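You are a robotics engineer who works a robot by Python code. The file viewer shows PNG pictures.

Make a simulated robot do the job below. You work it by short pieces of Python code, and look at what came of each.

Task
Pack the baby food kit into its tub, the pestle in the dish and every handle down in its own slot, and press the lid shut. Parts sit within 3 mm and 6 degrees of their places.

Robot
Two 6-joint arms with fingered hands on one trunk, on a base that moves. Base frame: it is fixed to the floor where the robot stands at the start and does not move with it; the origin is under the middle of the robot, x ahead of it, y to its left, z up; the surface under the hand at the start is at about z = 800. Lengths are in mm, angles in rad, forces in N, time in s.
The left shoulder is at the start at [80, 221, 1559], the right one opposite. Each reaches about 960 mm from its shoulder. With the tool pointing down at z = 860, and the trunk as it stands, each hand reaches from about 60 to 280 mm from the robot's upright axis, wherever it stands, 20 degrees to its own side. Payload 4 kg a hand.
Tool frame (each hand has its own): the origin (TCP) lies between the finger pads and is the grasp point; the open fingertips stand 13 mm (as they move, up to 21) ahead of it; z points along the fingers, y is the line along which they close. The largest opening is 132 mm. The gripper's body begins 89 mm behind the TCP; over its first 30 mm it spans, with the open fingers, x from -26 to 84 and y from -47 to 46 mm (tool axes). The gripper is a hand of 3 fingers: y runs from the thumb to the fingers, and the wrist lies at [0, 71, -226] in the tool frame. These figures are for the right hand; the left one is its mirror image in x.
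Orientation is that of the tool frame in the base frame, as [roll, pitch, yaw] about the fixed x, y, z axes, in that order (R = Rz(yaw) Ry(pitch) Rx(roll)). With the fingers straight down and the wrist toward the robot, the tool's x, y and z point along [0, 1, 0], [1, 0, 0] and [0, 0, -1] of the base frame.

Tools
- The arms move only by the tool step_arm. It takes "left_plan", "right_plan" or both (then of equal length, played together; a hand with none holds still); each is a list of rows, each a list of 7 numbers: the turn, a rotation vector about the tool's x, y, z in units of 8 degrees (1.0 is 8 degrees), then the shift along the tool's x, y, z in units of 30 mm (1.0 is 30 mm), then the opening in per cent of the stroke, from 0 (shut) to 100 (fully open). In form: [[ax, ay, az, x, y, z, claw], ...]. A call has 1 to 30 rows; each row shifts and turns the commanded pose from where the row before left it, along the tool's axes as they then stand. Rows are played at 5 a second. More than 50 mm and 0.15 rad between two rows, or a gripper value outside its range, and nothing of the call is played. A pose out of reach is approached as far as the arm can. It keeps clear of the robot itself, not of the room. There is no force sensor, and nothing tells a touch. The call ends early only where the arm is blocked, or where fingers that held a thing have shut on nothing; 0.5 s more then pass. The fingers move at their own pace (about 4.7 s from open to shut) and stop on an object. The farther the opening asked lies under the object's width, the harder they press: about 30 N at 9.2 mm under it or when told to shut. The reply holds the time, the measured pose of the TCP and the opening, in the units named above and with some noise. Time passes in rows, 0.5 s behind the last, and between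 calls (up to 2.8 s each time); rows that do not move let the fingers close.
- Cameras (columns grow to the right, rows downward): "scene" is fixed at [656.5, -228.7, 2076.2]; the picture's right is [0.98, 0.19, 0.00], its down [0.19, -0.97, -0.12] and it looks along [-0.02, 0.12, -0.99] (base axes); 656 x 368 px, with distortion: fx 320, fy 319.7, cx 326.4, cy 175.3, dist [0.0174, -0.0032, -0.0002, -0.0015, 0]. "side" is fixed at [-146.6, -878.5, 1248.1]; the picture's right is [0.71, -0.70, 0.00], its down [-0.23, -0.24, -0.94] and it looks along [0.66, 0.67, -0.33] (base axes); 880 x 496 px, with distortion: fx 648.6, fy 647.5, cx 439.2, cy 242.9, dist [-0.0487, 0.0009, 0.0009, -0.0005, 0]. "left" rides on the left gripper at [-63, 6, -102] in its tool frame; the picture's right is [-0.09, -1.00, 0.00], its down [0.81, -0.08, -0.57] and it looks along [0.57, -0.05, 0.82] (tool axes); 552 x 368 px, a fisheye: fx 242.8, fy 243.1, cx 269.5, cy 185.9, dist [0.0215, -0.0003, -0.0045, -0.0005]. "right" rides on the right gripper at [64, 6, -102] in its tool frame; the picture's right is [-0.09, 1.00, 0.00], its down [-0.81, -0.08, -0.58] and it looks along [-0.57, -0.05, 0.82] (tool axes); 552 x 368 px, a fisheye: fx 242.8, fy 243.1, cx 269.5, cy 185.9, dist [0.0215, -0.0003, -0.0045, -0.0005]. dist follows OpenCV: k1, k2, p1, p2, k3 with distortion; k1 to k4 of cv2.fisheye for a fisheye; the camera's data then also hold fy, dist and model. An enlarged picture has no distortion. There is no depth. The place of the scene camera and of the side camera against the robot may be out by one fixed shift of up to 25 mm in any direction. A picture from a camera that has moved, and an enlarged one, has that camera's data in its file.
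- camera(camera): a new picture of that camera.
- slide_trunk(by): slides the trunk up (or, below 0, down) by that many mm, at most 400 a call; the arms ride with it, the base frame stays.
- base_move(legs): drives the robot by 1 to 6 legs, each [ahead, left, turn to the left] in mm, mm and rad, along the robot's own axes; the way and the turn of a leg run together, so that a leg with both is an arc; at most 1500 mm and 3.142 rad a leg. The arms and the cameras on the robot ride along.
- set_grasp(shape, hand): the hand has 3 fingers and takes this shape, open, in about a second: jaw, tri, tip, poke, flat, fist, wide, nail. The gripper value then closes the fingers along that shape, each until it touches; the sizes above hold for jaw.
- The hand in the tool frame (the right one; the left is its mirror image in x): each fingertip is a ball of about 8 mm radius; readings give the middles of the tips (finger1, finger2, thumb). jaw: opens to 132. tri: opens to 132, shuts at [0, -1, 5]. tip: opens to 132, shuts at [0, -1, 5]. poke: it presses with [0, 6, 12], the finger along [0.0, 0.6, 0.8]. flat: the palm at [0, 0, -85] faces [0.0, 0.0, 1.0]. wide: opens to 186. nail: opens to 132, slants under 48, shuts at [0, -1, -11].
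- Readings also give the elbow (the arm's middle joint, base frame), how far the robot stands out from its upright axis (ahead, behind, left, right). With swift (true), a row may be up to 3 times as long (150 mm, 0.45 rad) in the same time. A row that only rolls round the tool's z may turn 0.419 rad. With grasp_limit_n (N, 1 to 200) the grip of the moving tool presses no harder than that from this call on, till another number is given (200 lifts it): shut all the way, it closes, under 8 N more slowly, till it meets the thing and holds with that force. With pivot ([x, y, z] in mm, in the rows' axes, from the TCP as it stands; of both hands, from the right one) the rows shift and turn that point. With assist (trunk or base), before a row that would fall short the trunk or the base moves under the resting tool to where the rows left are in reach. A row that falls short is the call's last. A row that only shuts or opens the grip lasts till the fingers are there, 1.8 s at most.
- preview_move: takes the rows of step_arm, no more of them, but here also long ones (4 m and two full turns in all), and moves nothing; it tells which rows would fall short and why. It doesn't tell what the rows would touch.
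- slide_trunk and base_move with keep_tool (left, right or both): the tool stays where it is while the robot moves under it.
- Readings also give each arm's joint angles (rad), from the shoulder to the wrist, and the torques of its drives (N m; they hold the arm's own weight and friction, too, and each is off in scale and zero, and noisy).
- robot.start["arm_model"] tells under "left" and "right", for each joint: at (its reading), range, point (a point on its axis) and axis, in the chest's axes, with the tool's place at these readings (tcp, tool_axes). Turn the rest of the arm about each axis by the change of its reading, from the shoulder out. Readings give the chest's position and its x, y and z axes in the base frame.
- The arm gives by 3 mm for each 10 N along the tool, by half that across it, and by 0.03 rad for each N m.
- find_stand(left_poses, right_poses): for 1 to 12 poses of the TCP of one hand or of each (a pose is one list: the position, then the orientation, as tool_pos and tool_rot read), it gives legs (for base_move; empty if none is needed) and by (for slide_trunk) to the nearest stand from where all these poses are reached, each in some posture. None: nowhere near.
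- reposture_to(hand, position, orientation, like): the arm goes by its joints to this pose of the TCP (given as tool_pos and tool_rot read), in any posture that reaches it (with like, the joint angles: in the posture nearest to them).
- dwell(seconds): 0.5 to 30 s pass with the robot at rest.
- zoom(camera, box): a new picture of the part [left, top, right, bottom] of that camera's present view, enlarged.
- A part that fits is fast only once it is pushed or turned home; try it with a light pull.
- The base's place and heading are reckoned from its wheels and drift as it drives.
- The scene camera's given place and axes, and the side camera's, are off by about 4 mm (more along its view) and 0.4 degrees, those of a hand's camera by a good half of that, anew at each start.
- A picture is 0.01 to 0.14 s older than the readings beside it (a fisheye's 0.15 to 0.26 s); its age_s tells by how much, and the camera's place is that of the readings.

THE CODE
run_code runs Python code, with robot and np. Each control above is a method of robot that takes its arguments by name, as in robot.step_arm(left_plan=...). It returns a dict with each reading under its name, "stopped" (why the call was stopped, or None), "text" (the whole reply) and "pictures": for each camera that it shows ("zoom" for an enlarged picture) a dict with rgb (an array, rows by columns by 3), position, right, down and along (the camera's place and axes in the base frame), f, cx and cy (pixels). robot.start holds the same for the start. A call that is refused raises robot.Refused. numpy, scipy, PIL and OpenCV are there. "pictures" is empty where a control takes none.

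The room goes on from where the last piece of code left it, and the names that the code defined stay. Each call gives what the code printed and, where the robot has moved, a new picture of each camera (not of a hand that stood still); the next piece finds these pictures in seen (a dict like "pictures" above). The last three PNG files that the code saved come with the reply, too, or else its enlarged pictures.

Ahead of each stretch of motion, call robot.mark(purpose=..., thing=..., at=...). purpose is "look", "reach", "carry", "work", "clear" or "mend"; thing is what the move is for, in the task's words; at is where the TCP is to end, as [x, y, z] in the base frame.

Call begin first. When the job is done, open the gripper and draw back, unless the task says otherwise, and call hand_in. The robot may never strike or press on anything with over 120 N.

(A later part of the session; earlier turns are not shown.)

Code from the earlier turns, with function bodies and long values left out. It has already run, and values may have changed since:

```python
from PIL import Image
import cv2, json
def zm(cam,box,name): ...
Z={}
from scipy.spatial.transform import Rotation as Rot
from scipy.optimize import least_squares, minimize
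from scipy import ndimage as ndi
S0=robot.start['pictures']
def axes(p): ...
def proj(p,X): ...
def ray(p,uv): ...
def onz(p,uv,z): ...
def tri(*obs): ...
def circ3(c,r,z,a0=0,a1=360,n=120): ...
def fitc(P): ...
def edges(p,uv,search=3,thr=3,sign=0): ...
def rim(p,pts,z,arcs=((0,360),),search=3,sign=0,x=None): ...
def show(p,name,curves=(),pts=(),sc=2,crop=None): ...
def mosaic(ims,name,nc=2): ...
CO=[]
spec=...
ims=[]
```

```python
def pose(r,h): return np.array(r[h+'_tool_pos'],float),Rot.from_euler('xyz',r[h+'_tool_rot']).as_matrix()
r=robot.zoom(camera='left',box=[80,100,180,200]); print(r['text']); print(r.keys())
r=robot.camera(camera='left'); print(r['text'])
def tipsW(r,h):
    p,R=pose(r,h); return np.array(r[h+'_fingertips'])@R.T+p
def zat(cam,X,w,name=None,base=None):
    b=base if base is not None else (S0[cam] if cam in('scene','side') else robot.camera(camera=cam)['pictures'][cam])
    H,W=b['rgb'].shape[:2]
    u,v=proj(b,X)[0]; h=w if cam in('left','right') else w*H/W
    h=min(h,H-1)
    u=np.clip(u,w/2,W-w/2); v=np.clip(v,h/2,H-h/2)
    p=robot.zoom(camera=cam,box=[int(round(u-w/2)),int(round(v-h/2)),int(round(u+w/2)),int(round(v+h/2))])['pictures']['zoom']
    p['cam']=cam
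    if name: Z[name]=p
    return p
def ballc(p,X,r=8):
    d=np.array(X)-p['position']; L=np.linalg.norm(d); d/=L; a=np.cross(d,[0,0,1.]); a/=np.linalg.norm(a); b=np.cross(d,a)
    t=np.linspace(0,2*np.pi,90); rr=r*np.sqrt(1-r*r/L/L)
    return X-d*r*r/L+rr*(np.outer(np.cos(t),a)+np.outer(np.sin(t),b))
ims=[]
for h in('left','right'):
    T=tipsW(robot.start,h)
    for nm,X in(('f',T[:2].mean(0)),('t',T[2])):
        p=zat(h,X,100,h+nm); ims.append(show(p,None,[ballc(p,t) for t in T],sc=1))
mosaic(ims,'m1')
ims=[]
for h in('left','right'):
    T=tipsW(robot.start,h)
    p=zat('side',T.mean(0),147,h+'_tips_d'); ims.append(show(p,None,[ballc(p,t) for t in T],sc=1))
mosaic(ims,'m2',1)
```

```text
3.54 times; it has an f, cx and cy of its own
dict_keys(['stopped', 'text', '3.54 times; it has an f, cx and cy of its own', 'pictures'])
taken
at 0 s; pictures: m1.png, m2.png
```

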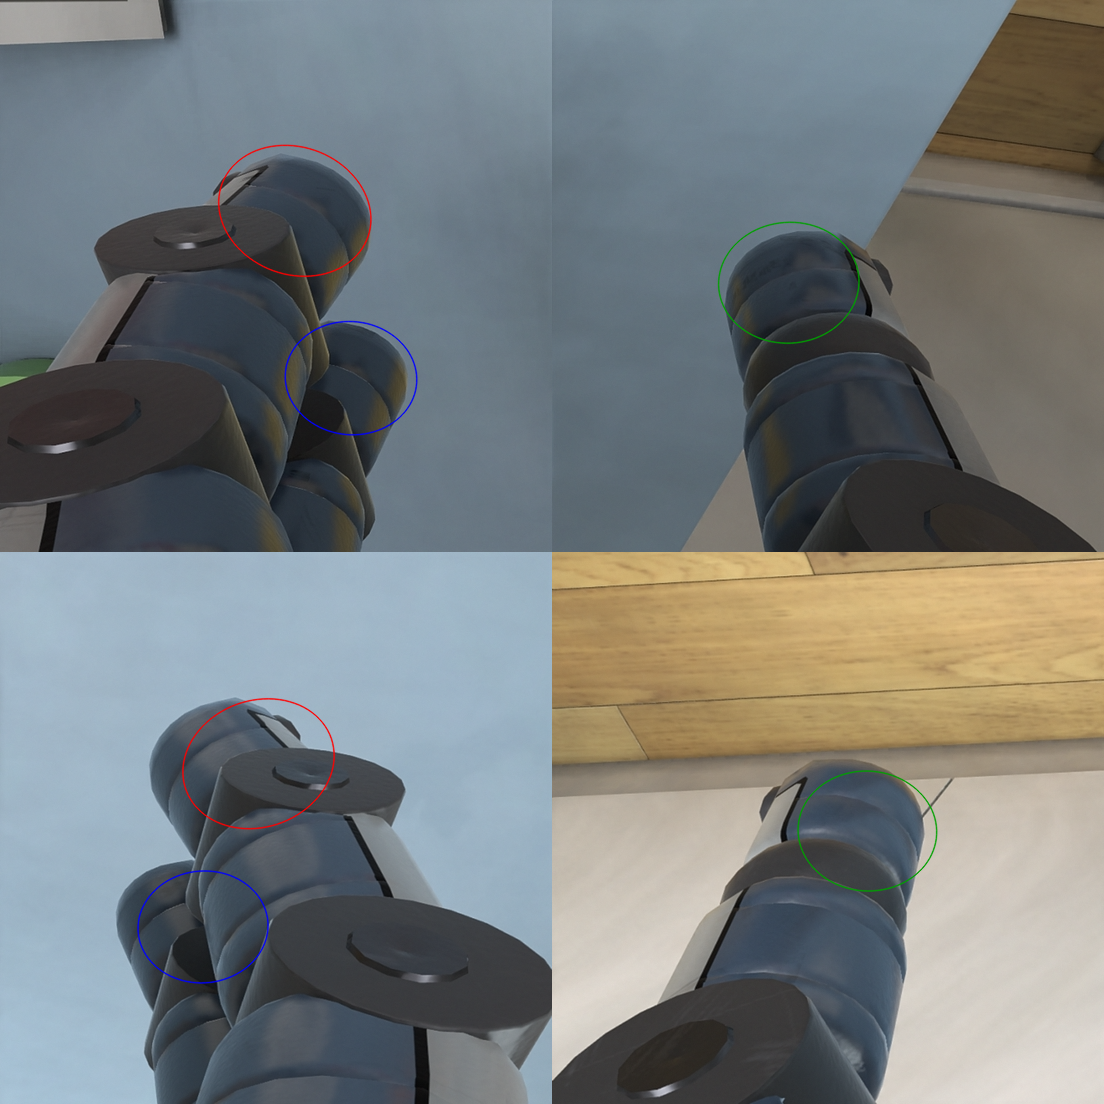

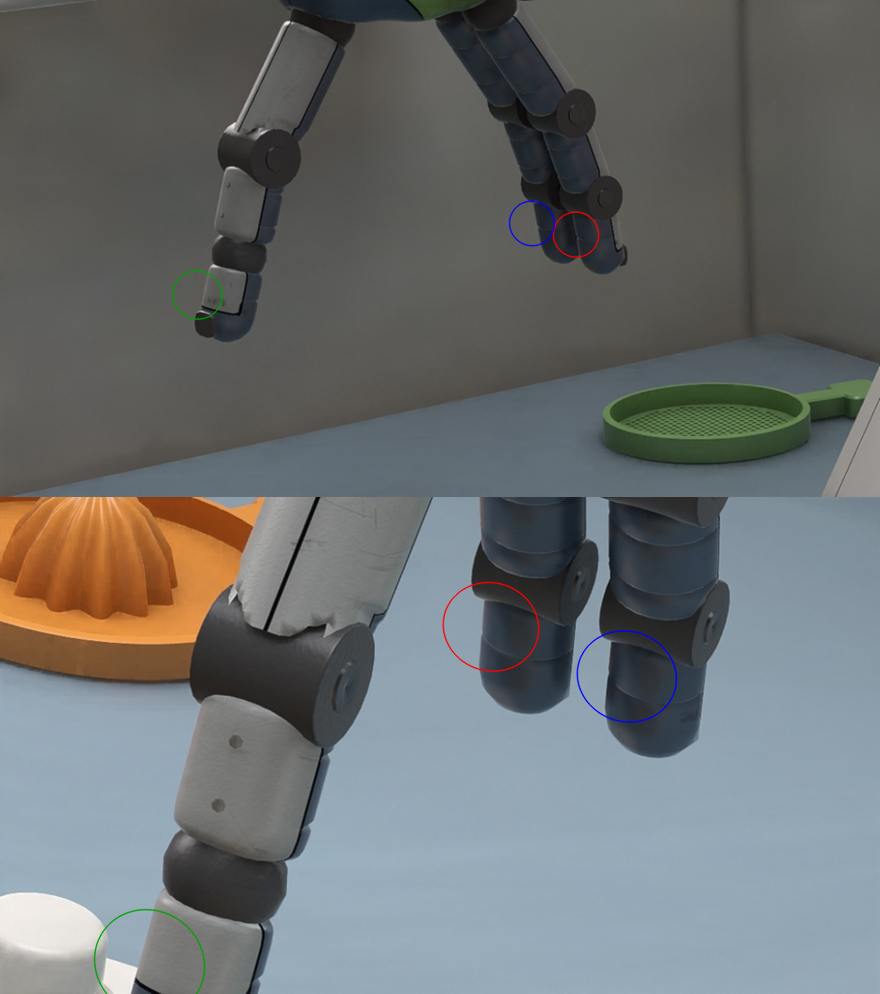

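```python
for k,p in Z.items():
    if 'cam' not in p: p['cam']={'s':'scene','d':'side','l':'left','r':'right'}[k[-1]]
    p['st']=0; p['ep']=0
for k,p in S0.items(): p['cam']=k; p['st']=0; p['ep']=0
PAR={}; PRI={}
def par(n,v,sig=None):
    if n not in PAR:
        PAR[n]=np.array(v,float)
        if sig is not None: PRI[n]=(np.array(v,float),np.array(sig,float))
par('shift',[0,0,0],[15]*3)
for c in('scene','side'): par(c,[0]*6,[4,4,7,7,7,7])   # mm, mrad
for c in('left','right'): par(c,[0]*6,[2,2,3,4,4,4])
def epT(ep):
    if ep==0: return np.eye(3),np.zeros(3)
    par('ep%d'%ep,[0]*6,[6,6,1,1,1,10]); e=PAR['ep%d'%ep]
    return Rot.from_rotvec(e[3:]/1000).as_matrix(),e[:3]
def cor(p):
    q=dict(p); c=p['cam']; A=axes(p); d=PAR[c]; o=np.array(p['position'],float)+d[:3]@A
    A=Rot.from_rotvec(d[3:]/1000).as_matrix()@A
    if c in('scene','side'): o=o+PAR['shift']
    else:
        n='st_%s%d'%(c,p['st'])
        if n in PAR:
            s=PAR[n]; o=o+s[:3]; A=A@Rot.from_rotvec(s[3:]/1000).as_matrix().T
        R,t=epT(p['ep']); o=R@o+t; A=A@R.T
    q.update(position=o,right=A[0],down=A[1],along=A[2]); return q
def stpar(c,st): par('st_%s%d'%(c,st),[0]*6,[.4,.4,.4,1.5,1.5,1.5])
stpar('left',0);stpar('right',0)
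for nm,k,pts,z in spec:
    x,_=fitc(onz(Z[k],pts,z)); par(nm,[x[0],x[1],z,x[2]])
TL=tipsW(robot.start,'left');TR=tipsW(robot.start,'right')
for i in range(3): par('tl%d'%i,TL[i],[.5]*3); par('tr%d'%i,TR[i],[.5]*3)
PO=[('tl0','leftf',(293,218),3),('tl1','leftf',(341,376),3),('tl2','leftt',(252,297),5),
('tr0','rightf',(226,212),3),('tr1','rightf',(181,366),3),('tr2','rightt',(295,273),5),
('tl0','left_tips_d',(602,251),1.5),('tl1','left_tips_d',(559,241),1.5),('tl2','left_tips_d',(229,317),2),
('tr0','right_tips_d',(526,171),2.5),('tr1','right_tips_d',(654,216),2.5),('tr2','rh_d',(305,434),3),
('tl2','lh_s',(155,233),3),('tl0','lh_s',(416,302),3)]
def BA(free=None):
    names=free or list(PAR); sz=[len(PAR[n]) for n in names]; ix=np.r_[0,np.cumsum(sz)]
    def setp(x):
        for n,a,b in zip(names,ix[:-1],ix[1:]): PAR[n]=x[a:b].copy()
    def f(x,rep=False):
        setp(x); out=[]; C={}
        def g(k):
            if k not in C: C[k]=cor(Z[k])
            return C[k]
        for nm,k,E in CO:
            c=PAR[nm]; p=g(k); E=E[::max(1,len(E)//24)]
            P=onz(p,E,c[2]); d=P[:,:2]-c[:2]; L=np.linalg.norm(d,axis=1); u=np.c_[d/L[:,None],np.zeros(len(L))]
            t=np.cross(u,[0,0,1.]); v=P-p['position']; n=np.cross(t,v); n/=np.linalg.norm(n,axis=1)[:,None]
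            e=(L-c[3])*np.abs((n*u).sum(1)); out.append(e/(0.25 if p['cam'] in('scene','side') else 0.15))
            if rep and np.sqrt((e**2).mean())>0.15: print(' circ',nm,k,np.sqrt((e**2).mean()).round(2))
        for nm,k,uv,s in PO:
            e=(proj(g(k),PAR[nm])[0]-uv); out.append(e/s)
            if rep and np.abs(e/s).max()>1.3: print(' pt',nm,k,e)
        for n,(v,s) in PRI.items(): out.append((PAR[n]-v)/s)
        for fn in EXTRA: out.append(np.atleast_1d(fn()))
        return np.concatenate(out)
    r=least_squares(f,np.concatenate([PAR[n] for n in names]),loss='soft_l1',f_scale=2,max_nfev=25)
    f(r.x,True); sd=np.sqrt(np.diag(np.linalg.pinv(r.jac.T@r.jac)))
    return {n:sd[a:b] for n,a,b in zip(names,ix[:-1],ix[1:])}
EXTRA=[lambda:(PAR['lid_i'][:3]-PAR['lid_o'][:3])/0.2, lambda:(PAR['sv_o'][2]-PAR['gr_o'][2])/0.5,lambda:(PAR['jui_o'][2]-PAR['gr_o'][2])/0.5]
sd=BA()
for n in PAR: print(n,PAR[n],sd[n])
```

```text
circ jui_o jui_s 0.15
 circ jui_o jui_d 0.29
 pt tl1 leftf [2.22 5.45]
 pt tl0 left_tips_d [0.45 2.93]
 pt tl1 left_tips_d [1.8  2.41]
shift [-2.03  4.88  6.24] [3.91 3.61 3.66]
scene [ 3.81  1.29 -2.42 -0.85  0.18 -1.29] [3.78 3.29 3.74 1.81 2.06 0.81]
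side [-3.75  0.83 -5.86 -1.25  0.25  2.39] [3.39 3.38 4.21 0.56 0.85 0.62]
left [-1.11 -0.39  2.46 -6.18 -2.69  5.22] [0.63 0.58 0.65 2.18 1.99 2.14]
right [ 3.17  0.01 -0.09  3.06  0.57 -2.64] [0.77 0.65 0.7  2.98 3.32 2.75]
st_left0 [ 0.04  0.01 -0.04 -0.7  -0.12  0.73] [0.39 0.39 0.4  1.51 1.44 1.5 ]
st_right0 [ 0.1  -0.01  0.   -0.42 -0.1  -0.34] [0.4  0.39 0.4  1.47 1.45 1.48]
tub_o [533.85  58.56 884.94  59.99] [0.38 0.45 0.4  0.07]
dish_o [ 447.04 -283.14  828.79   39.27] [0.4  0.38 0.4  0.05]
jui_o [ 722.74 -440.43  811.79   54.2 ] [0.5  0.42 0.43 0.07]
sv_o [850.94 370.37 812.54  44.17] [0.71 0.78 0.54 0.08]
gr_o [623.25 297.17 811.79  49.  ] [0.48 0.61 0.48 0.12]
lid_i [ 482.93 -558.73  808.24   37.49] [0.52 0.4  0.42 0.04]
lid_o [ 482.97 -558.68  808.26   62.69] [0.53 0.4  0.41 0.07]
tl0 [674.19 207.7  937.45] [0.42 0.44 0.51]
tr0 [ 490.74 -642.55  936.28] [0.41 0.43 0.44]
tl1 [673.7  231.48 937.42] [0.42 0.48 0.46]
tr1 [ 490.52 -666.27  935.79] [0.41 0.44 0.4 ]
tl2 [525.26 219.09 938.48] [0.41 0.44 0.42]
tr2 [ 340.93 -654.74  936.88] [0.45 0.43 0.48]
at 0 s; pictures: none, as the robot has not moved
```

```python
def ortho(p,c,z,ang=0,ext=(-70,100,-65,65),s=5,grid=10):
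    # image right = direction ang, up = +90deg ; s px per mm
    xs=np.arange(ext[0],ext[1],1/s); ys=np.arange(ext[3],ext[2],-1/s); X,Y=np.meshgrid(xs,ys); a=np.radians(ang)
    W=np.c_[(c[0]+X*np.cos(a)-Y*np.sin(a)).ravel(),(c[1]+X*np.sin(a)+Y*np.cos(a)).ravel(),np.full(X.size,z)]
    uv=proj(p,W).astype(np.float32)
    im=cv2.remap(np.ascontiguousarray(p['rgb']),uv[:,0].reshape(X.shape),uv[:,1].reshape(X.shape),cv2.INTER_CUBIC)
    if grid:
        ov=im.copy()
        for x in range(-(-ext[0]//grid)*grid,ext[1],grid):
            u=int(round((x-ext[0])*s)); cv2.line(ov,(u,0),(u,im.shape[0]),(255,0,0) if x==0 else(0,0,0),1)
        for y in range(-(-ext[2]//grid)*grid,ext[3],grid):
            v=int(round((ext[3]-y)*s)); cv2.line(ov,(0,v),(im.shape[1],v),(255,0,0) if y==0 else(0,0,0),1)
        im=cv2.addWeighted(im,.7,ov,.3,0)
        for x in range(-(-ext[0]//grid)*grid,ext[1],grid): cv2.putText(im,str(x),(int((x-ext[0])*s)+1,10),0,.35,(0,0,255),1)
        for y in range(-(-ext[2]//grid)*grid,ext[3],grid): cv2.putText(im,str(y),(1,int((ext[3]-y)*s)-2),0,.35,(0,0,255),1)
    return im
def pol(P,c):
    d=np.atleast_2d(P)[:,:2]-np.array(c[:2]); return np.c_[np.linalg.norm(d,axis=1),np.degrees(np.arctan2(d[:,1],d[:,0]))%360]
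ANG={}
for nm,k,uv in(('dish_o','dish_s',(392,105)),('sv_o','sv_s',(425,224)),('gr_o','gr_l',(440,254)),('jui_o','jui_s',(420,259))):
    c=PAR[nm]; q=pol(onz(cor(Z[k]),uv,c[2]),c)[0]; ANG[nm]=q[1]; print(nm,q)
mosaic([ortho(cor(Z[k]),PAR[nm],PAR[nm][2],ANG[nm],(30,100,-22,22),9) for nm,k in(('dish_o','dish_s'),('dish_o','dish_d'),('sv_o','sv_s'),('gr_o','gr_l'),('gr_o','lh_s'),('jui_o','jui_s'))],'m1')
T=PAR['tub_o']
mosaic([ortho(cor(Z[k]),T,T[2],0,(-65,65,-65,65),5) for k in('tub_s','tub_d','mat_l')],'m2')
```

```text
dish_o [76.   17.76]
sv_o [ 74.59 346.88]
gr_o [ 75.43 201.88]
jui_o [ 75.55 338.27]
at 0 s; pictures: m1.png, m2.png
```

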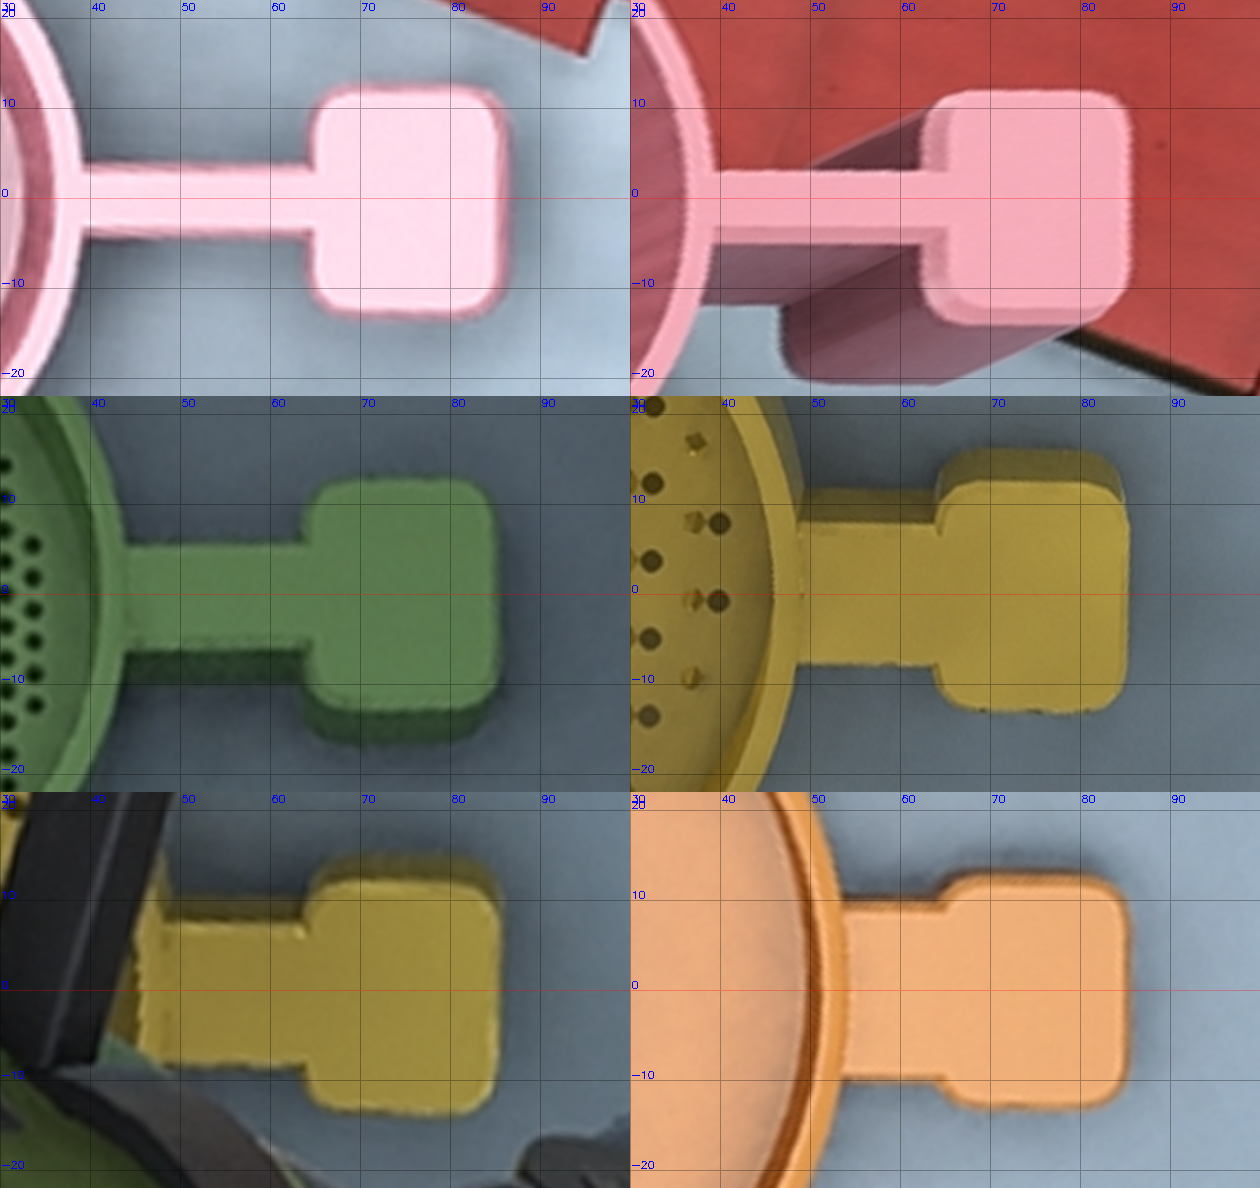

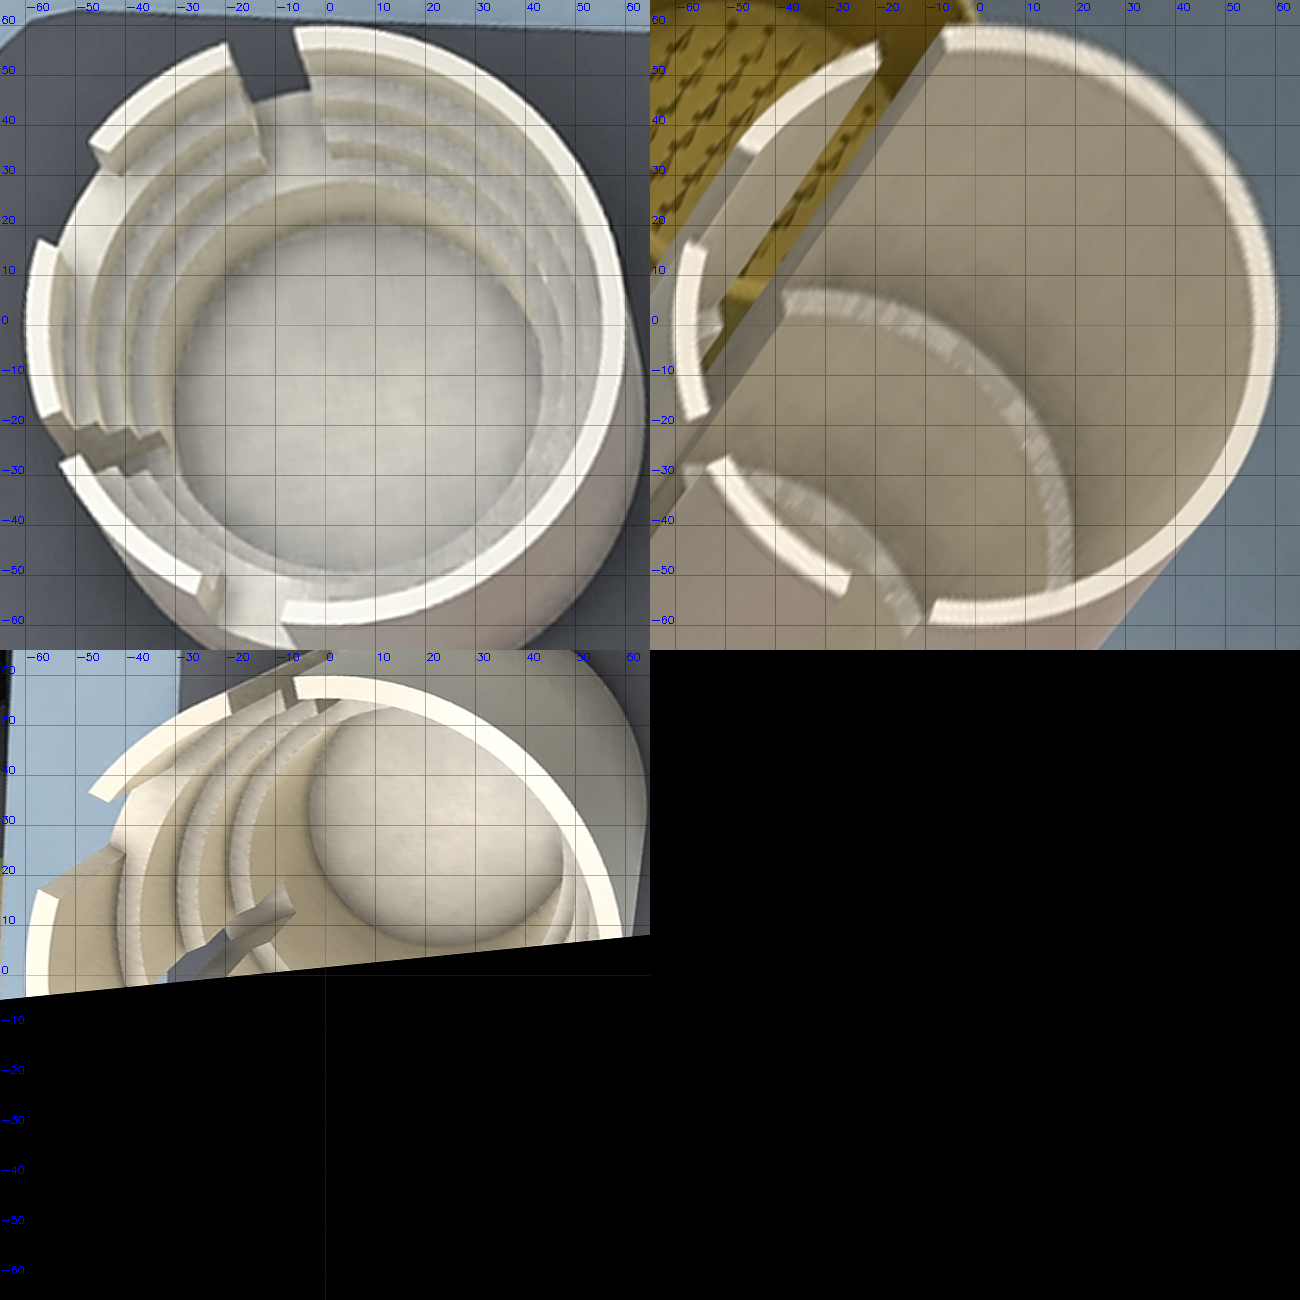

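```python
def oncyl(p,uv,c,r,far=False):
    d=ray(p,uv)[0]; o=np.array(p['position'],float); q=o[:2]-c[:2]
    a=d[:2]@d[:2]; b=2*q@d[:2]; cc=q@q-r*r; D=np.sqrt(b*b-4*a*cc); t=(-b+(D if far else -D))/2/a
    X=o+t*d; return np.r_[pol(X,c)[0,1],X[2]]
p=cor(Z['tub_d'])
print('ledges',oncyl(p,(430,156.5),T,55.5,1),oncyl(p,(430,191),T,50.5,1),oncyl(p,(470,228.5),T,45.5,1))
print('slot floors',oncyl(p,(478,284),T,60),oncyl(p,(343,352.5),T,60),'bottom',oncyl(p,(430,412),T,60))
p=cor(Z['mat_l']); print('floor',oncyl(p,(200,11),T,40.5,1),'slotC',oncyl(p,(284,100),T,40.5,1))
D=PAR['dish_o']; p=cor(Z['dish_d'])
print('dish bottom',[oncyl(p,(326,317),D,r) for r in(33,34,35)],'floor',[oncyl(p,(322,198),D,r,1) for r in(29,30,31)])
print('dish floor',fitc(onz(cor(Z['dish_s']),[(221,121),(270,71),(319,121),(270,170)],803))[0])
print('pestle',onz(cor(Z['dish_s']),[(179,284),(270,292),(197,270),(195,302),(265,277),(262,305),(240,279),(238,301)],809))
print(tri((cor(Z['dish_s']),(179,284)),(cor(Z['dish_d']),(531,413))))
L=PAR['lid_o']
print('knob top',tri((cor(Z['lid_s']),(314,202)),(cor(Z['lid_d']),(451,91))))
p=cor(Z['lid_d']); print(oncyl(p,(455,182),L,12),oncyl(p,(460,205),L,17.5),oncyl(p,(500,462),L,62.7))
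w=cor(Z['wall_d']); s=cor(S0['scene']); a=cor(Z['all_s'])
print('board TL',tri((w,(577,123)),(a,(541,170))),'BL',tri((w,(478,347)),(a,(412,191))))
print('board TR',tri((w,(828,168)),(s,(387,223))),'BR',tri((w,(700,454)),(s,(341,208))))
print('table',onz(a,[(241,7),(550,74)],800),onz(s,[(235,300),(378,340)],800))
print('jars',onz(s,[(356,238),(380,251)],850))
Z['sill_s']=zm('scene',[250,0,470,124],'sill_s'); Z['sill_s']['cam']='scene'
Z['base_s']=zm('scene',[60,10,380,220],'base_s'); Z['base_s']['cam']='scene'
Z['leg_d']=zm('side',[100,200,600,496],'leg_d'); Z['leg_d']['cam']='side'
```

```text
ledges [ 48.7  865.98] [ 48.91 853.33] [ 28.9 840.1]
slot floors [252.55 852.55] [203.23 826.58] bottom [233.73 804.75]
floor [280.7  808.26] slotC [196.52 827.58]
dish bottom [array([226.  , 800.82]), array([225.96, 801.38]), array([225.91, 801.94])] floor [array([ 45.46, 804.84]), array([ 45.43, 804.32]), array([ 45.4, 803.8])]
dish floor [ 447.17 -283.56   29.19]
pestle [[ 415.98 -386.66  809.  ]
 [ 469.4  -380.87  809.  ]
 [ 424.6  -376.73  809.  ]
 [ 427.45 -394.98  809.  ]
 [ 464.68 -372.98  809.  ]
 [ 466.39 -389.09  809.  ]
 [ 450.51 -376.94  809.  ]
 [ 452.08 -389.56  809.  ]]
(array([ 416.18, -387.03,  808.62]), [0.42, 0.42])
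knob top (array([ 483.71, -557.93,  849.32]), [0.02, 0.02])
[219.33 834.39] [220.44 832.12] [222.91 799.34]
board TL (array([ 927.01,  197.59, 1065.93]), [0.74, 0.74]) BL (array([779.38, 222.88, 804.48]), [0.7, 0.7])
board TR (array([ 850.81, -216.4 , 1067.36]), [0.02, 0.02]) BR (array([ 709.69, -189.9 ,  803.75]), [1.76, 1.76])
table [[412.04 506.52 800.  ]
 [985.97 487.81 800.  ]] [[ 376.95 -615.35  800.  ]
 [ 942.24 -653.48  800.  ]]
jars [[ 786.02 -292.84  850.  ]
 [ 883.73 -322.84  850.  ]]
at 0 s; pictures: sill_s.png, base_s.png, leg_d.png
```

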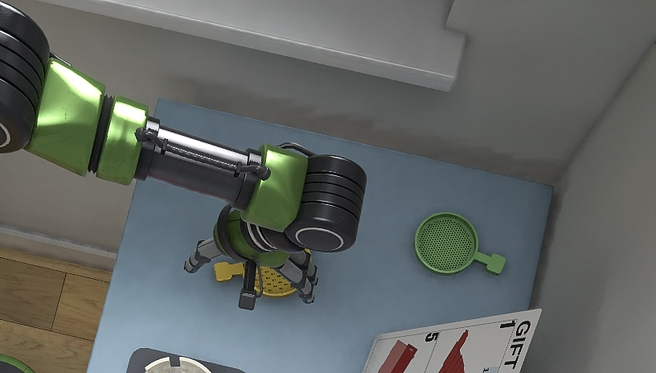

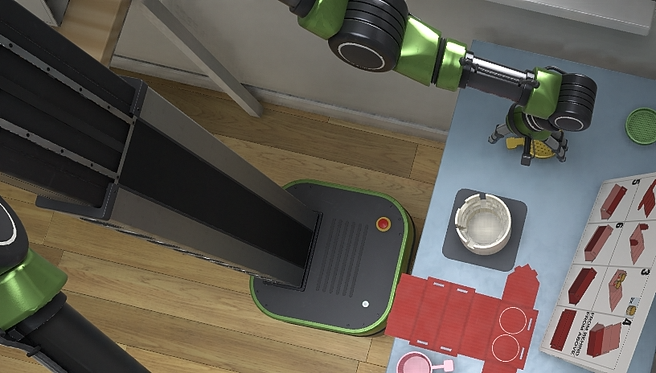

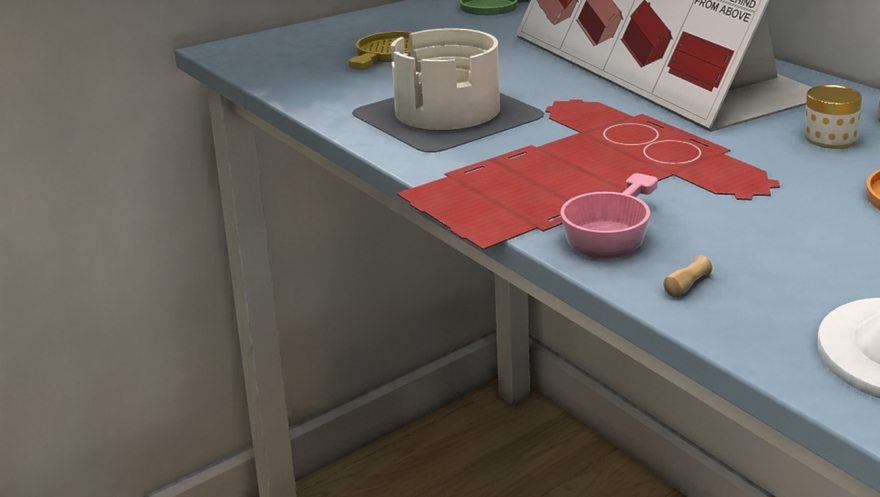

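```python
AM=robot.start['arm_model']; J=[0,1,3,4,5,6]
def rv(a,t):
    K=np.array([[0,-a[2],a[1]],[a[2],0,-a[0]],[-a[1],a[0],0]]); return np.eye(3)+np.sin(t)*K+(1-np.cos(t))*K@K
ARM={h:dict(at=np.array(AM[h]['at'])[J],pt=np.array(AM[h]['point'])[J],ax=np.array(AM[h]['axis'])[J]/np.linalg.norm(np.array(AM[h]['axis'])[J],axis=1)[:,None],rng=np.array(AM[h]['range'])[J],tcp=np.array(AM[h]['tcp']),R=np.array(AM[h]['tool_axes']).T) for h in AM}
def fk(h,q):
    m=ARM[h]; R=np.eye(3); t=np.zeros(3); P=[];A=[]
    for i in range(6):
        P.append(R@m['pt'][i]+t); A.append(R@m['ax'][i])
        Ri=rv(m['ax'][i],q[i]-m['at'][i]); t=R@(m['pt'][i]-Ri@m['pt'][i])+t; R=R@Ri
    return R@m['tcp']+t,R@m['R'],np.array(P),np.array(A)
def ik(h,p,R,q0,n=40):
    q=np.array(q0,float)
    for _ in range(n):
        x,Rc,P,A=fk(h,q); e=np.r_[(p-x)/300,Rot.from_matrix(R@Rc.T).as_rotvec()]
        if np.abs(e).max()<3e-4: return q,True
        Jm=np.vstack([np.cross(A,x-P).T/300,A.T]); dq=Jm.T@np.linalg.solve(Jm@Jm.T+1e-4*np.eye(6),e)
        q=q+dq*min(1,0.4/np.abs(dq).max())
    return q,False
def Rd(yaw,tilt=0,roll=0): return Rot.from_euler('z',yaw,degrees=True).as_matrix()@np.diag([1.,-1,-1])@Rot.from_euler('yx',[tilt,roll],degrees=True).as_matrix()
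def marg(h,q): r=ARM[h]['rng']; m=np.minimum(q-r[:,0],r[:,1]-q); return m.min(),J[int(m.argmin())]+1
CH0=np.array(robot.start['chest position']); CA0=np.array(robot.start['chest axes']).T
def tochest(p,R,st):
    Rb=Rot.from_euler('z',st[3] if len(st)>3 else 0).as_matrix(); c=Rb@CH0+np.array(st[:3]); A=Rb@CA0
    return A.T@(np.array(p)-c),A.T@R
def solve(h,p,yaw,st,tilt=0):
    q=ARM[h]['at'].copy(); 
    if h=='right': q=np.array([0,.68,.65,0,-2.0,0])
    pc,_=tochest(p,np.eye(3),st); az=np.degrees(np.arctan2(pc[1]-ARM[h]['pt'][1][1],pc[0]-75))+(np.degrees(st[3]) if len(st)>3 else 0)
    y0=90+az; d=(yaw-y0+180)%360-180
    for y in np.linspace(y0,y0+d,int(abs(d)/25)+2):
        q,ok=ik(h,*tochest(p,Rd(y,tilt),st),q)
    return q,ok
SL=dict(dish_o=202.85,sv_o=102.85,gr_o=252.85,jui_o=152.85)
def U(a): return np.array([np.cos(np.radians(a)),np.sin(np.radians(a)),0])
def tab(nm): c=PAR[nm]; return np.r_[c[:2],c[2]-1]+75*U(ANG[nm])
def slot(nm,z): return np.r_[PAR['tub_o'][:2],z]+75*U(SL[nm])
for st in([0,0,0],[200,0,-200],[250,0,-150],[220,0,-250]):
    print(st)
    for nm,h,z in(('dish_o','right',836),('sv_o','left',851),('gr_o','left',864),('jui_o','right',877)):
        for off in(0,180):
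            s=''
            for p,a in((tab(nm),ANG[nm]),(slot(nm,920),SL[nm]),(slot(nm,z),SL[nm])):
                q,ok=solve(h,p,a+off,st); s+=' | %s %5.2f j%d'%('ok' if ok else '--',*marg(h,q))
            print('  ',nm,h,off,s)
```

```text
[0, 0, 0]
   dish_o right 0  | ok  0.44 j6 | ok  0.29 j6 | ok  0.53 j6
   dish_o right 180  | ok  0.83 j6 | ok  0.49 j6 | ok  0.70 j6
   sv_o left 0  | -- -0.19 j4 | ok -0.09 j6 | ok  0.19 j6
   sv_o left 180  | -- -0.19 j4 | ok  0.48 j7 | ok  0.59 j7
   gr_o left 0  | ok -0.35 j4 | ok  0.16 j7 | ok -0.84 j4
   gr_o left 180  | --  0.21 j4 | ok -0.00 j6 | --  0.15 j6
   jui_o right 0  | -- -0.18 j4 | ok  0.04 j6 | -- -0.04 j4
   jui_o right 180  | -- -0.18 j4 | ok  0.47 j7 | ok -0.84 j4
[200, 0, -200]
   dish_o right 0  | ok -0.24 j6 | ok -0.45 j6 | ok -0.28 j6
   dish_o right 180  | ok  0.30 j4 | ok  0.16 j6 | ok  0.38 j6
   sv_o left 0  | ok  0.56 j4 | ok -0.71 j6 | ok -0.53 j6
   sv_o left 180  | -- -0.19 j4 | ok  0.04 j4 | ok  0.21 j4
   gr_o left 0  | ok  0.21 j6 | ok  0.20 j4 | ok  0.32 j4
   gr_o left 180  | ok -0.04 j6 | ok -0.71 j6 | ok -0.58 j6
   jui_o right 0  | ok  0.29 j6 | ok -0.80 j6 | ok -0.68 j6
   jui_o right 180  | ok  0.36 j6 | ok -0.08 j7 | ok -0.07 j7
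[250, 0, -150]
   dish_o right 0  | ok -0.14 j6 | ok -0.44 j6 | ok -0.24 j6
   dish_o right 180  | ok  0.36 j4 | ok  0.25 j4 | ok  0.47 j4
   sv_o left 0  | ok -0.42 j4 | ok -0.55 j6 | ok -0.36 j6
   sv_o left 180  | -- -0.19 j4 | ok  0.09 j4 | ok  0.28 j4
   gr_o left 0  | ok  0.29 j6 | ok  0.25 j4 | ok  0.39 j4
   gr_o left 180  | ok  0.08 j6 | ok -0.56 j6 | ok -0.42 j6
   jui_o right 0  | ok  0.31 j6 | ok -0.68 j6 | ok -0.56 j6
   jui_o right 180  | ok  0.43 j6 | ok -0.06 j7 | ok -0.06 j7
[220, 0, -250]
   dish_o right 0  | ok -0.37 j6 | ok -0.58 j6 | ok -0.42 j6
   dish_o right 180  | ok  0.14 j4 | ok  0.05 j6 | ok  0.27 j4
   sv_o left 0  | ok -0.59 j4 | ok -0.80 j6 | ok -0.65 j6
   sv_o left 180  | --  0.26 j4 | ok -0.10 j4 | ok  0.05 j4
   gr_o left 0  | ok  0.08 j6 | ok  0.08 j4 | ok  0.18 j4
   gr_o left 180  | ok -0.15 j6 | ok -0.80 j6 | ok -0.69 j6
   jui_o right 0  | ok  0.14 j6 | ok -0.95 j6 | ok -0.83 j6
   jui_o right 180  | ok  0.23 j6 | ok -0.13 j7 | ok -0.13 j7
at 0 s; pictures: none, as the robot has not moved
```

```python
import time
def ik(h,p,R,q0,n=40):
    q=np.array(q0,float)
    for _ in range(n):
        x,Rc,P,A=fk(h,q); e=np.r_[(p-x)/300,Rot.from_matrix(R@Rc.T).as_rotvec()]
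        if np.abs(e).max()<3e-4: return q,True
        Jm=np.vstack([np.cross(A,x-P).T/300,A.T]); dq=Jm.T@np.linalg.solve(Jm@Jm.T+1e-3*np.eye(6),e)
        q=q+dq*min(1,0.3/np.abs(dq).max()); q[2]=max(q[2],-0.05)
    return q,False
SEED={}
for h in ARM:
    for sg in(1,-1):
        q=np.array([0,.68,.65,0,-2.0,0])
        for d in range(0,181,10):
            R=Rd(90+sg*d); w=np.array([75+430,ARM[h]['pt'][1][1],-430]); q,ok=ik(h,w-R@[0,71,-226],R,q); SEED[h,sg*d]=q.copy()
for d in range(-180,181,30): print(d,SEED['left',d],SEED['right',d])
def solve(h,p,yaw,st,tilt=0):
    pc,R=tochest(p,Rd(yaw,tilt),st); w=pc+R@[0,71,-226]; az=np.arctan2(w[1]-ARM[h]['pt'][1][1],w[0]-75)
    d=(np.degrees(np.arctan2(R[1,1],R[0,1])-az)+180)%360-180
    q=SEED[h,int(round(d/10))*10].copy(); q[0]+=az*(1 if h=='left' else -1)
    q,ok=ik(h,pc,R,q,25); return q,ok,d
def best(h,p,yaw,b,hs=(25,0,-50,-100,-150,-200,-250,-300)):
    o=(-9,0,0,0)
    for z in hs:
        q,ok,d=solve(h,p,yaw,[b[0],b[1],z,b[2]]); m,j=marg(h,q)
        if ok and min(m,.3)>o[0]: o=(min(m,.3),j,z,d)
    return o
t=time.time()
for b in([0,0,0],[150,0,0],[200,0,0],[250,0,0],[320,0,0],[200,60,0]):
    print(b)
    for nm,h,z in(('sv_o','left',851),('gr_o','left',864),('jui_o','right',877)):
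        for off in(0,180):
            s=''
            for p,a in((tab(nm),ANG[nm]),(slot(nm,910),SL[nm]),(slot(nm,z),SL[nm])):
                s+=' | %5.2f j%d z%4d rel%5.0f'%best(h,p,a+off,b)
            print('  %6s %3d'%(nm,off),s)
print(time.time()-t)
```

```text
-180 [ 0.    0.14  1.34 -0.   -0.79 -3.14] [-0.    0.14  1.34  0.   -0.79  3.14]
-150 [ 0.    0.14  1.34 -0.42 -0.91 -2.46] [-0.    0.14  1.34  0.42 -0.91  2.46]
-120 [ 0.    0.14  1.34 -0.65 -1.18 -1.94] [-0.    0.14  1.34  0.65 -1.18  1.94]
-90 [ 0.    0.14  1.35 -0.7  -1.51 -1.52] [-0.    0.14  1.34  0.7  -1.51  1.52]
-60 [ 0.    0.14  1.35 -0.62 -1.83 -1.11] [-0.    0.14  1.34  0.62 -1.83  1.11]
-30 [ 0.    0.14  1.35 -0.38 -2.09 -0.61] [-0.    0.14  1.35  0.38 -2.09  0.61]
0 [ 0.    0.14  1.35 -0.   -2.19 -0.  ] [-0.    0.14  1.35  0.   -2.19  0.  ]
30 [ 0.    0.14  1.35  0.38 -2.09  0.61] [-0.    0.14  1.35 -0.38 -2.09 -0.61]
60 [ 0.    0.14  1.35  0.61 -1.83  1.11] [-0.    0.14  1.34 -0.61 -1.83 -1.1 ]
90 [ 0.    0.14  1.35  0.7  -1.51  1.52] [-0.    0.14  1.34 -0.7  -1.51 -1.52]
120 [ 0.    0.14  1.35  0.65 -1.18  1.94] [-0.    0.14  1.34 -0.65 -1.18 -1.94]
150 [ 0.    0.14  1.34  0.42 -0.91  2.46] [-0.    0.14  1.34 -0.42 -0.91 -2.46]
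180 [ 0.    0.14  1.34 -0.   -0.79  3.14] [-0.    0.14  1.34  0.   -0.79 -3.14]
[0, 0, 0]
    sv_o   0  | -9.00 j0 z   0 rel    0 |  0.04 j6 z  25 rel   21 |  0.30 j4 z  25 rel   21
    sv_o 180  | -9.00 j0 z   0 rel    0 |  0.30 j7 z  25 rel -151 |  0.30 j7 z  25 rel -151
    gr_o   0  |  0.30 j4 z  25 rel   98 |  0.19 j7 z  25 rel -167 |  0.25 j7 z  25 rel -167
    gr_o 180  |  0.30 j6 z -50 rel  -66 |  0.20 j6 z  25 rel   10 |  0.02 j6 z -50 rel   10
   jui_o   0  | -9.00 j0 z   0 rel    0 |  0.27 j6 z  25 rel   21 |  0.01 j6 z -50 rel   21
   jui_o 180  | -9.00 j0 z   0 rel    0 |  0.30 j7 z  25 rel -152 |  0.30 j7 z  25 rel -152
[150, 0, 0]
    sv_o   0  |  0.30 j4 z-300 rel -108 | -0.09 j6 z  25 rel   24 |  0.08 j6 z  25 rel   24
    sv_o 180  | -9.00 j0 z   0 rel    0 |  0.30 j7 z  25 rel -141 |  0.30 j2 z  25 rel -142
    gr_o   0  |  0.30 j6 z  25 rel   91 |  0.30 j7 z  25 rel -152 |  0.30 j7 z  25 rel -152
    gr_o 180  |  0.30 j6 z  25 rel  -65 | -0.08 j6 z  25 rel   19 |  0.07 j6 z  25 rel   19
   jui_o   0  |  0.30 j6 z-200 rel  -81 | -0.08 j6 z  25 rel    9 |  0.03 j6 z  25 rel    9
   jui_o 180  |  0.30 j4 z-150 rel   85 |  0.15 j7 z  25 rel -168 |  0.18 j7 z  25 rel -168
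[200, 0, 0]
    sv_o   0  |  0.30 j4 z-200 rel -109 | -0.08 j6 z  25 rel   26 |  0.08 j6 z  25 rel   26
    sv_o 180  | -9.00 j0 z   0 rel    0 |  0.30 j2 z  25 rel -135 |  0.30 j2 z  25 rel -135
    gr_o   0  |  0.30 j6 z  25 rel   87 |  0.30 j7 z  25 rel -145 |  0.30 j7 z  25 rel -145
    gr_o 180  |  0.30 j6 z  25 rel  -65 | -0.09 j6 z  25 rel   23 |  0.05 j6 z  25 rel   23
   jui_o   0  |  0.30 j4 z-100 rel  -79 | -0.12 j6 z  25 rel    3 | -0.01 j6 z  25 rel    3
   jui_o 180  |  0.30 j4 z-100 rel   87 | -0.03 j7 z  25 rel -175 | -0.02 j7 z  25 rel -175
[250, 0, 0]
    sv_o   0  |  0.30 j4 z-100 rel -109 | -0.05 j6 z  25 rel   29 |  0.11 j6 z  25 rel   29
    sv_o 180  |  0.30 j6 z-200 rel   59 |  0.30 j2 z  25 rel -126 |  0.30 j2 z  25 rel -126
    gr_o   0  |  0.30 j6 z  25 rel   82 |  0.30 j4 z  25 rel -135 |  0.30 j1 z  25 rel -135
    gr_o 180  |  0.30 j6 z  25 rel  -64 | -0.07 j6 z  25 rel   28 |  0.06 j6 z  25 rel   28
   jui_o   0  |  0.30 j4 z -50 rel  -76 | -0.14 j6 z  25 rel   -3 | -0.03 j6 z  25 rel   -3
   jui_o 180  |  0.30 j4 z -50 rel   89 | -0.02 j7 z  25 rel  176 | -0.01 j7 z  25 rel  176
[320, 0, 0]
    sv_o   0  |  0.30 j4 z -50 rel -110 |  0.03 j6 z  25 rel   34 |  0.18 j6 z  25 rel   34
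    sv_o 180  |  0.30 j6 z-100 rel   56 |  0.30 j2 z  25 rel -102 |  0.30 j2 z  25 rel -102
    gr_o   0  |  0.30 j6 z  25 rel   70 |  0.30 j1 z  25 rel -119 |  0.30 j1 z  25 rel -119
    gr_o 180  |  0.30 j6 z  25 rel  -63 | -0.01 j6 z  25 rel   38 |  0.12 j6 z  25 rel   38
   jui_o   0  |  0.30 j4 z   0 rel  -71 | -0.13 j6 z  25 rel  -12 | -0.03 j6 z  25 rel  -12
   jui_o 180  |  0.30 j4 z  25 rel   92 |  0.30 j7 z  25 rel  161 |  0.30 j7 z  25 rel  161
[200, 60, 0]
    sv_o   0  |  0.30 j4 z-200 rel -103 | -0.02 j6 z  25 rel   36 |  0.15 j6 z  25 rel   36
    sv_o 180  |  0.18 j6 z-300 rel   65 |  0.30 j4 z  25 rel -123 |  0.30 j2 z  25 rel -123
    gr_o   0  |  0.30 j6 z  25 rel  100 |  0.30 j7 z  25 rel -138 |  0.30 j1 z  25 rel -138
    gr_o 180  |  0.30 j6 z  25 rel  -54 | -0.03 j6 z  25 rel   29 |  0.12 j6 z  25 rel   29
   jui_o   0  |  0.30 j4 z-150 rel  -74 | -0.15 j6 z  25 rel    8 | -0.05 j6 z  25 rel    8
   jui_o 180  |  0.30 j6 z-150 rel   92 |  0.16 j7 z  25 rel -168 |  0.19 j7 z  25 rel -168
1.1161072254180908
at 0 s; pictures: none, as the robot has not moved
```

```python
G=PAR['gr_o']; p=cor(Z['gr_l'])
x,E,s=rim(p,[(93,290),(215,182),(356,300),(235,416),(150,392)],G[2]); print('grater inner',x,s)
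print('grater floor',[oncyl(p,uv,G,x[2],1) for uv in((235,401),(160,381))])
Jc=PAR['jui_o']; p=cor(Z['jui_d'])
x,E,s=rim(p,[(176,215),(330,141),(520,172),(450,338),(250,296)],Jc[2]); print('juicer inner',x,s)
print('juicer floor',[oncyl(p,uv,x,x[2],1) for uv in((330,176),(240,188),(330,141))])
Sv=PAR['sv_o']; p=cor(Z['sv_d']); print('sieve floor',[oncyl(p,uv,Sv,40.8,1) for uv in((577,146),(577,126))])
mosaic([show(Z['gr_l'],None,sc=4,crop=(260,220,400,340)),show(Z['jui_d'],None,sc=3,crop=(150,120,370,280)),show(Z['sv_d'],None,sc=3,crop=(460,100,680,220)),show(Z['gr_l'],None,sc=4,crop=(150,340,310,440))],'m1')
def gp(c,a,r,z): return np.r_[c[:2],z]+r*U(a)
print(Rd(90,0,7))
for tr in(0,25):
  for nm,P,a in(('pick',gp(D,ANG['dish_o'],60,833),ANG['dish_o']),('hov',gp(T,202.85,60,925),202.85),('pl',gp(T,202.85,60,841),202.85)):
    for ro in(0,-7):
        q,ok,d=solve('right',P,a+270,[0,0,tr]); q,ok=ik('right',*tochest(P,Rd(a+270,0,ro),[0,0,tr]),q); print(tr,nm,ro,ok,q,marg('right',q))
for b in([200,60,0],[240,60,0],[280,40,0],[300,40,0],[320,20,0]):
    print(b)
    for nm,h,z,r in(('sv_o','left',856,62),('gr_o','left',869,65),('jui_o','right',882,67)):
        s=''
        for p,a in((gp(PAR[nm],ANG[nm],r,816),ANG[nm]),(gp(T,SL[nm],r,912),SL[nm]),(gp(T,SL[nm],r,z),SL[nm])):
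            s+=' | %5.2f j%d z%4d rel%5.0f'%best(h,p,a+270,b,(0,-25,-50,-100,-150))
        print('  %6s'%nm,s)
```

```text
grater inner [622.76 298.02  45.48] 0.12261343816254855
grater floor [array([ 97.11, 803.56]), array([ 59.49, 802.58])]
juicer inner [ 724.83 -440.06   51.65] 0.09541716099285784
juicer floor [array([ 48.75, 802.48]), array([ 75.8 , 802.58]), array([ 49.78, 811.56])]
sieve floor [array([ 50.75, 804.25]), array([ 50.39, 812.95])]
[[ 0.    0.99 -0.12]
 [ 1.   -0.    0.  ]
 [ 0.   -0.12 -0.99]]
0 pick 0 True [ 0.18  0.01  1.3   0.47 -0.73  2.39] (np.float64(0.6140566889154249), 7)
0 pick -7 True [ 0.15  0.07  1.25  0.33 -0.82  2.52] (np.float64(0.48454838557422875), 7)
0 hov 0 True [-0.55  0.5   0.9   0.11 -2.09  0.17] (np.float64(-0.07803246990560897), 6)
0 hov -7 True [-0.56  0.39  1.09  0.1  -2.05  0.18] (np.float64(-0.0406438747080311), 6)
0 pl 0 False [-0.55  0.62  0.45  0.1  -1.75  0.13] (np.float64(0.25837835852317603), 6)
0 pl -7 True [-0.56  0.53  0.59  0.09 -1.7   0.14] (np.float64(0.31079909445310205), 6)
25 pick 0 True [ 0.18  0.04  1.18  0.52 -0.65  2.33] (np.float64(0.6769515416957979), 7)
25 pick -7 True [ 0.15  0.1   1.13  0.36 -0.74  2.48] (np.float64(0.5265067941998844), 7)
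25 hov 0 True [-0.55  0.54  0.75  0.11 -1.98  0.16] (np.float64(0.024290787205435427), 6)
25 hov -7 True [-0.56  0.41  0.98  0.09 -1.96  0.17] (np.float64(0.04620016287717399), 6)
25 pl 0 False [-0.55  0.6   0.45  0.09 -1.72  0.13] (np.float64(0.2910436465536701), 6)
25 pl -7 False [-0.56  0.73  0.12  0.09 -1.42  0.12] (np.float64(0.08603835666531462), 4)
[200, 60, 0]
    sv_o  |  0.30 j7 z-100 rel  158 | -0.10 j6 z   0 rel  -35 |  0.05 j6 z   0 rel  -35
    gr_o  |  0.09 j6 z   0 rel   19 |  0.30 j6 z   0 rel  113 |  0.30 j6 z   0 rel  113
   jui_o  |  0.30 j7 z -25 rel -169 |  0.20 j6 z   0 rel  -67 |  0.27 j6 z   0 rel  -67
[240, 60, 0]
    sv_o  |  0.30 j4 z -50 rel  157 | -0.13 j6 z   0 rel  -30 |  0.02 j6 z   0 rel  -30
    gr_o  |  0.08 j6 z   0 rel   19 |  0.30 j6 z   0 rel  118 |  0.30 j6 z   0 rel  118
   jui_o  |  0.30 j7 z   0 rel -167 |  0.26 j6 z   0 rel  -72 |  0.30 j6 z   0 rel  -72
[280, 40, 0]
    sv_o  |  0.30 j4 z   0 rel  154 | -0.14 j6 z   0 rel  -27 |  0.01 j6 z   0 rel  -27
    gr_o  |  0.07 j6 z   0 rel   14 |  0.30 j4 z   0 rel  121 |  0.30 j2 z   0 rel  121
   jui_o  |  0.30 j7 z   0 rel -166 |  0.30 j6 z   0 rel  -80 |  0.30 j6 z   0 rel  -80
[300, 40, 0]
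    sv_o  |  0.30 j4 z   0 rel  153 | -0.15 j6 z   0 rel  -24 | -0.00 j6 z   0 rel  -24
    gr_o  |  0.08 j6 z   0 rel   13 |  0.30 j4 z   0 rel  124 |  0.30 j2 z   0 rel  124
   jui_o  |  0.30 j7 z   0 rel -165 |  0.30 j6 z   0 rel  -83 |  0.30 j6 z   0 rel  -83
[320, 20, 0]
    sv_o  |  0.30 j4 z   0 rel  150 | -0.14 j6 z   0 rel  -23 |  0.01 j6 z   0 rel  -23
    gr_o  |  0.08 j6 z   0 rel    8 |  0.30 j4 z   0 rel  125 |  0.30 j2 z   0 rel  125
   jui_o  |  0.30 j7 z   0 rel -165 |  0.30 j6 z   0 rel  -89 |  0.30 j6 z   0 rel  -89
at 0 s; pictures: m1.png
```

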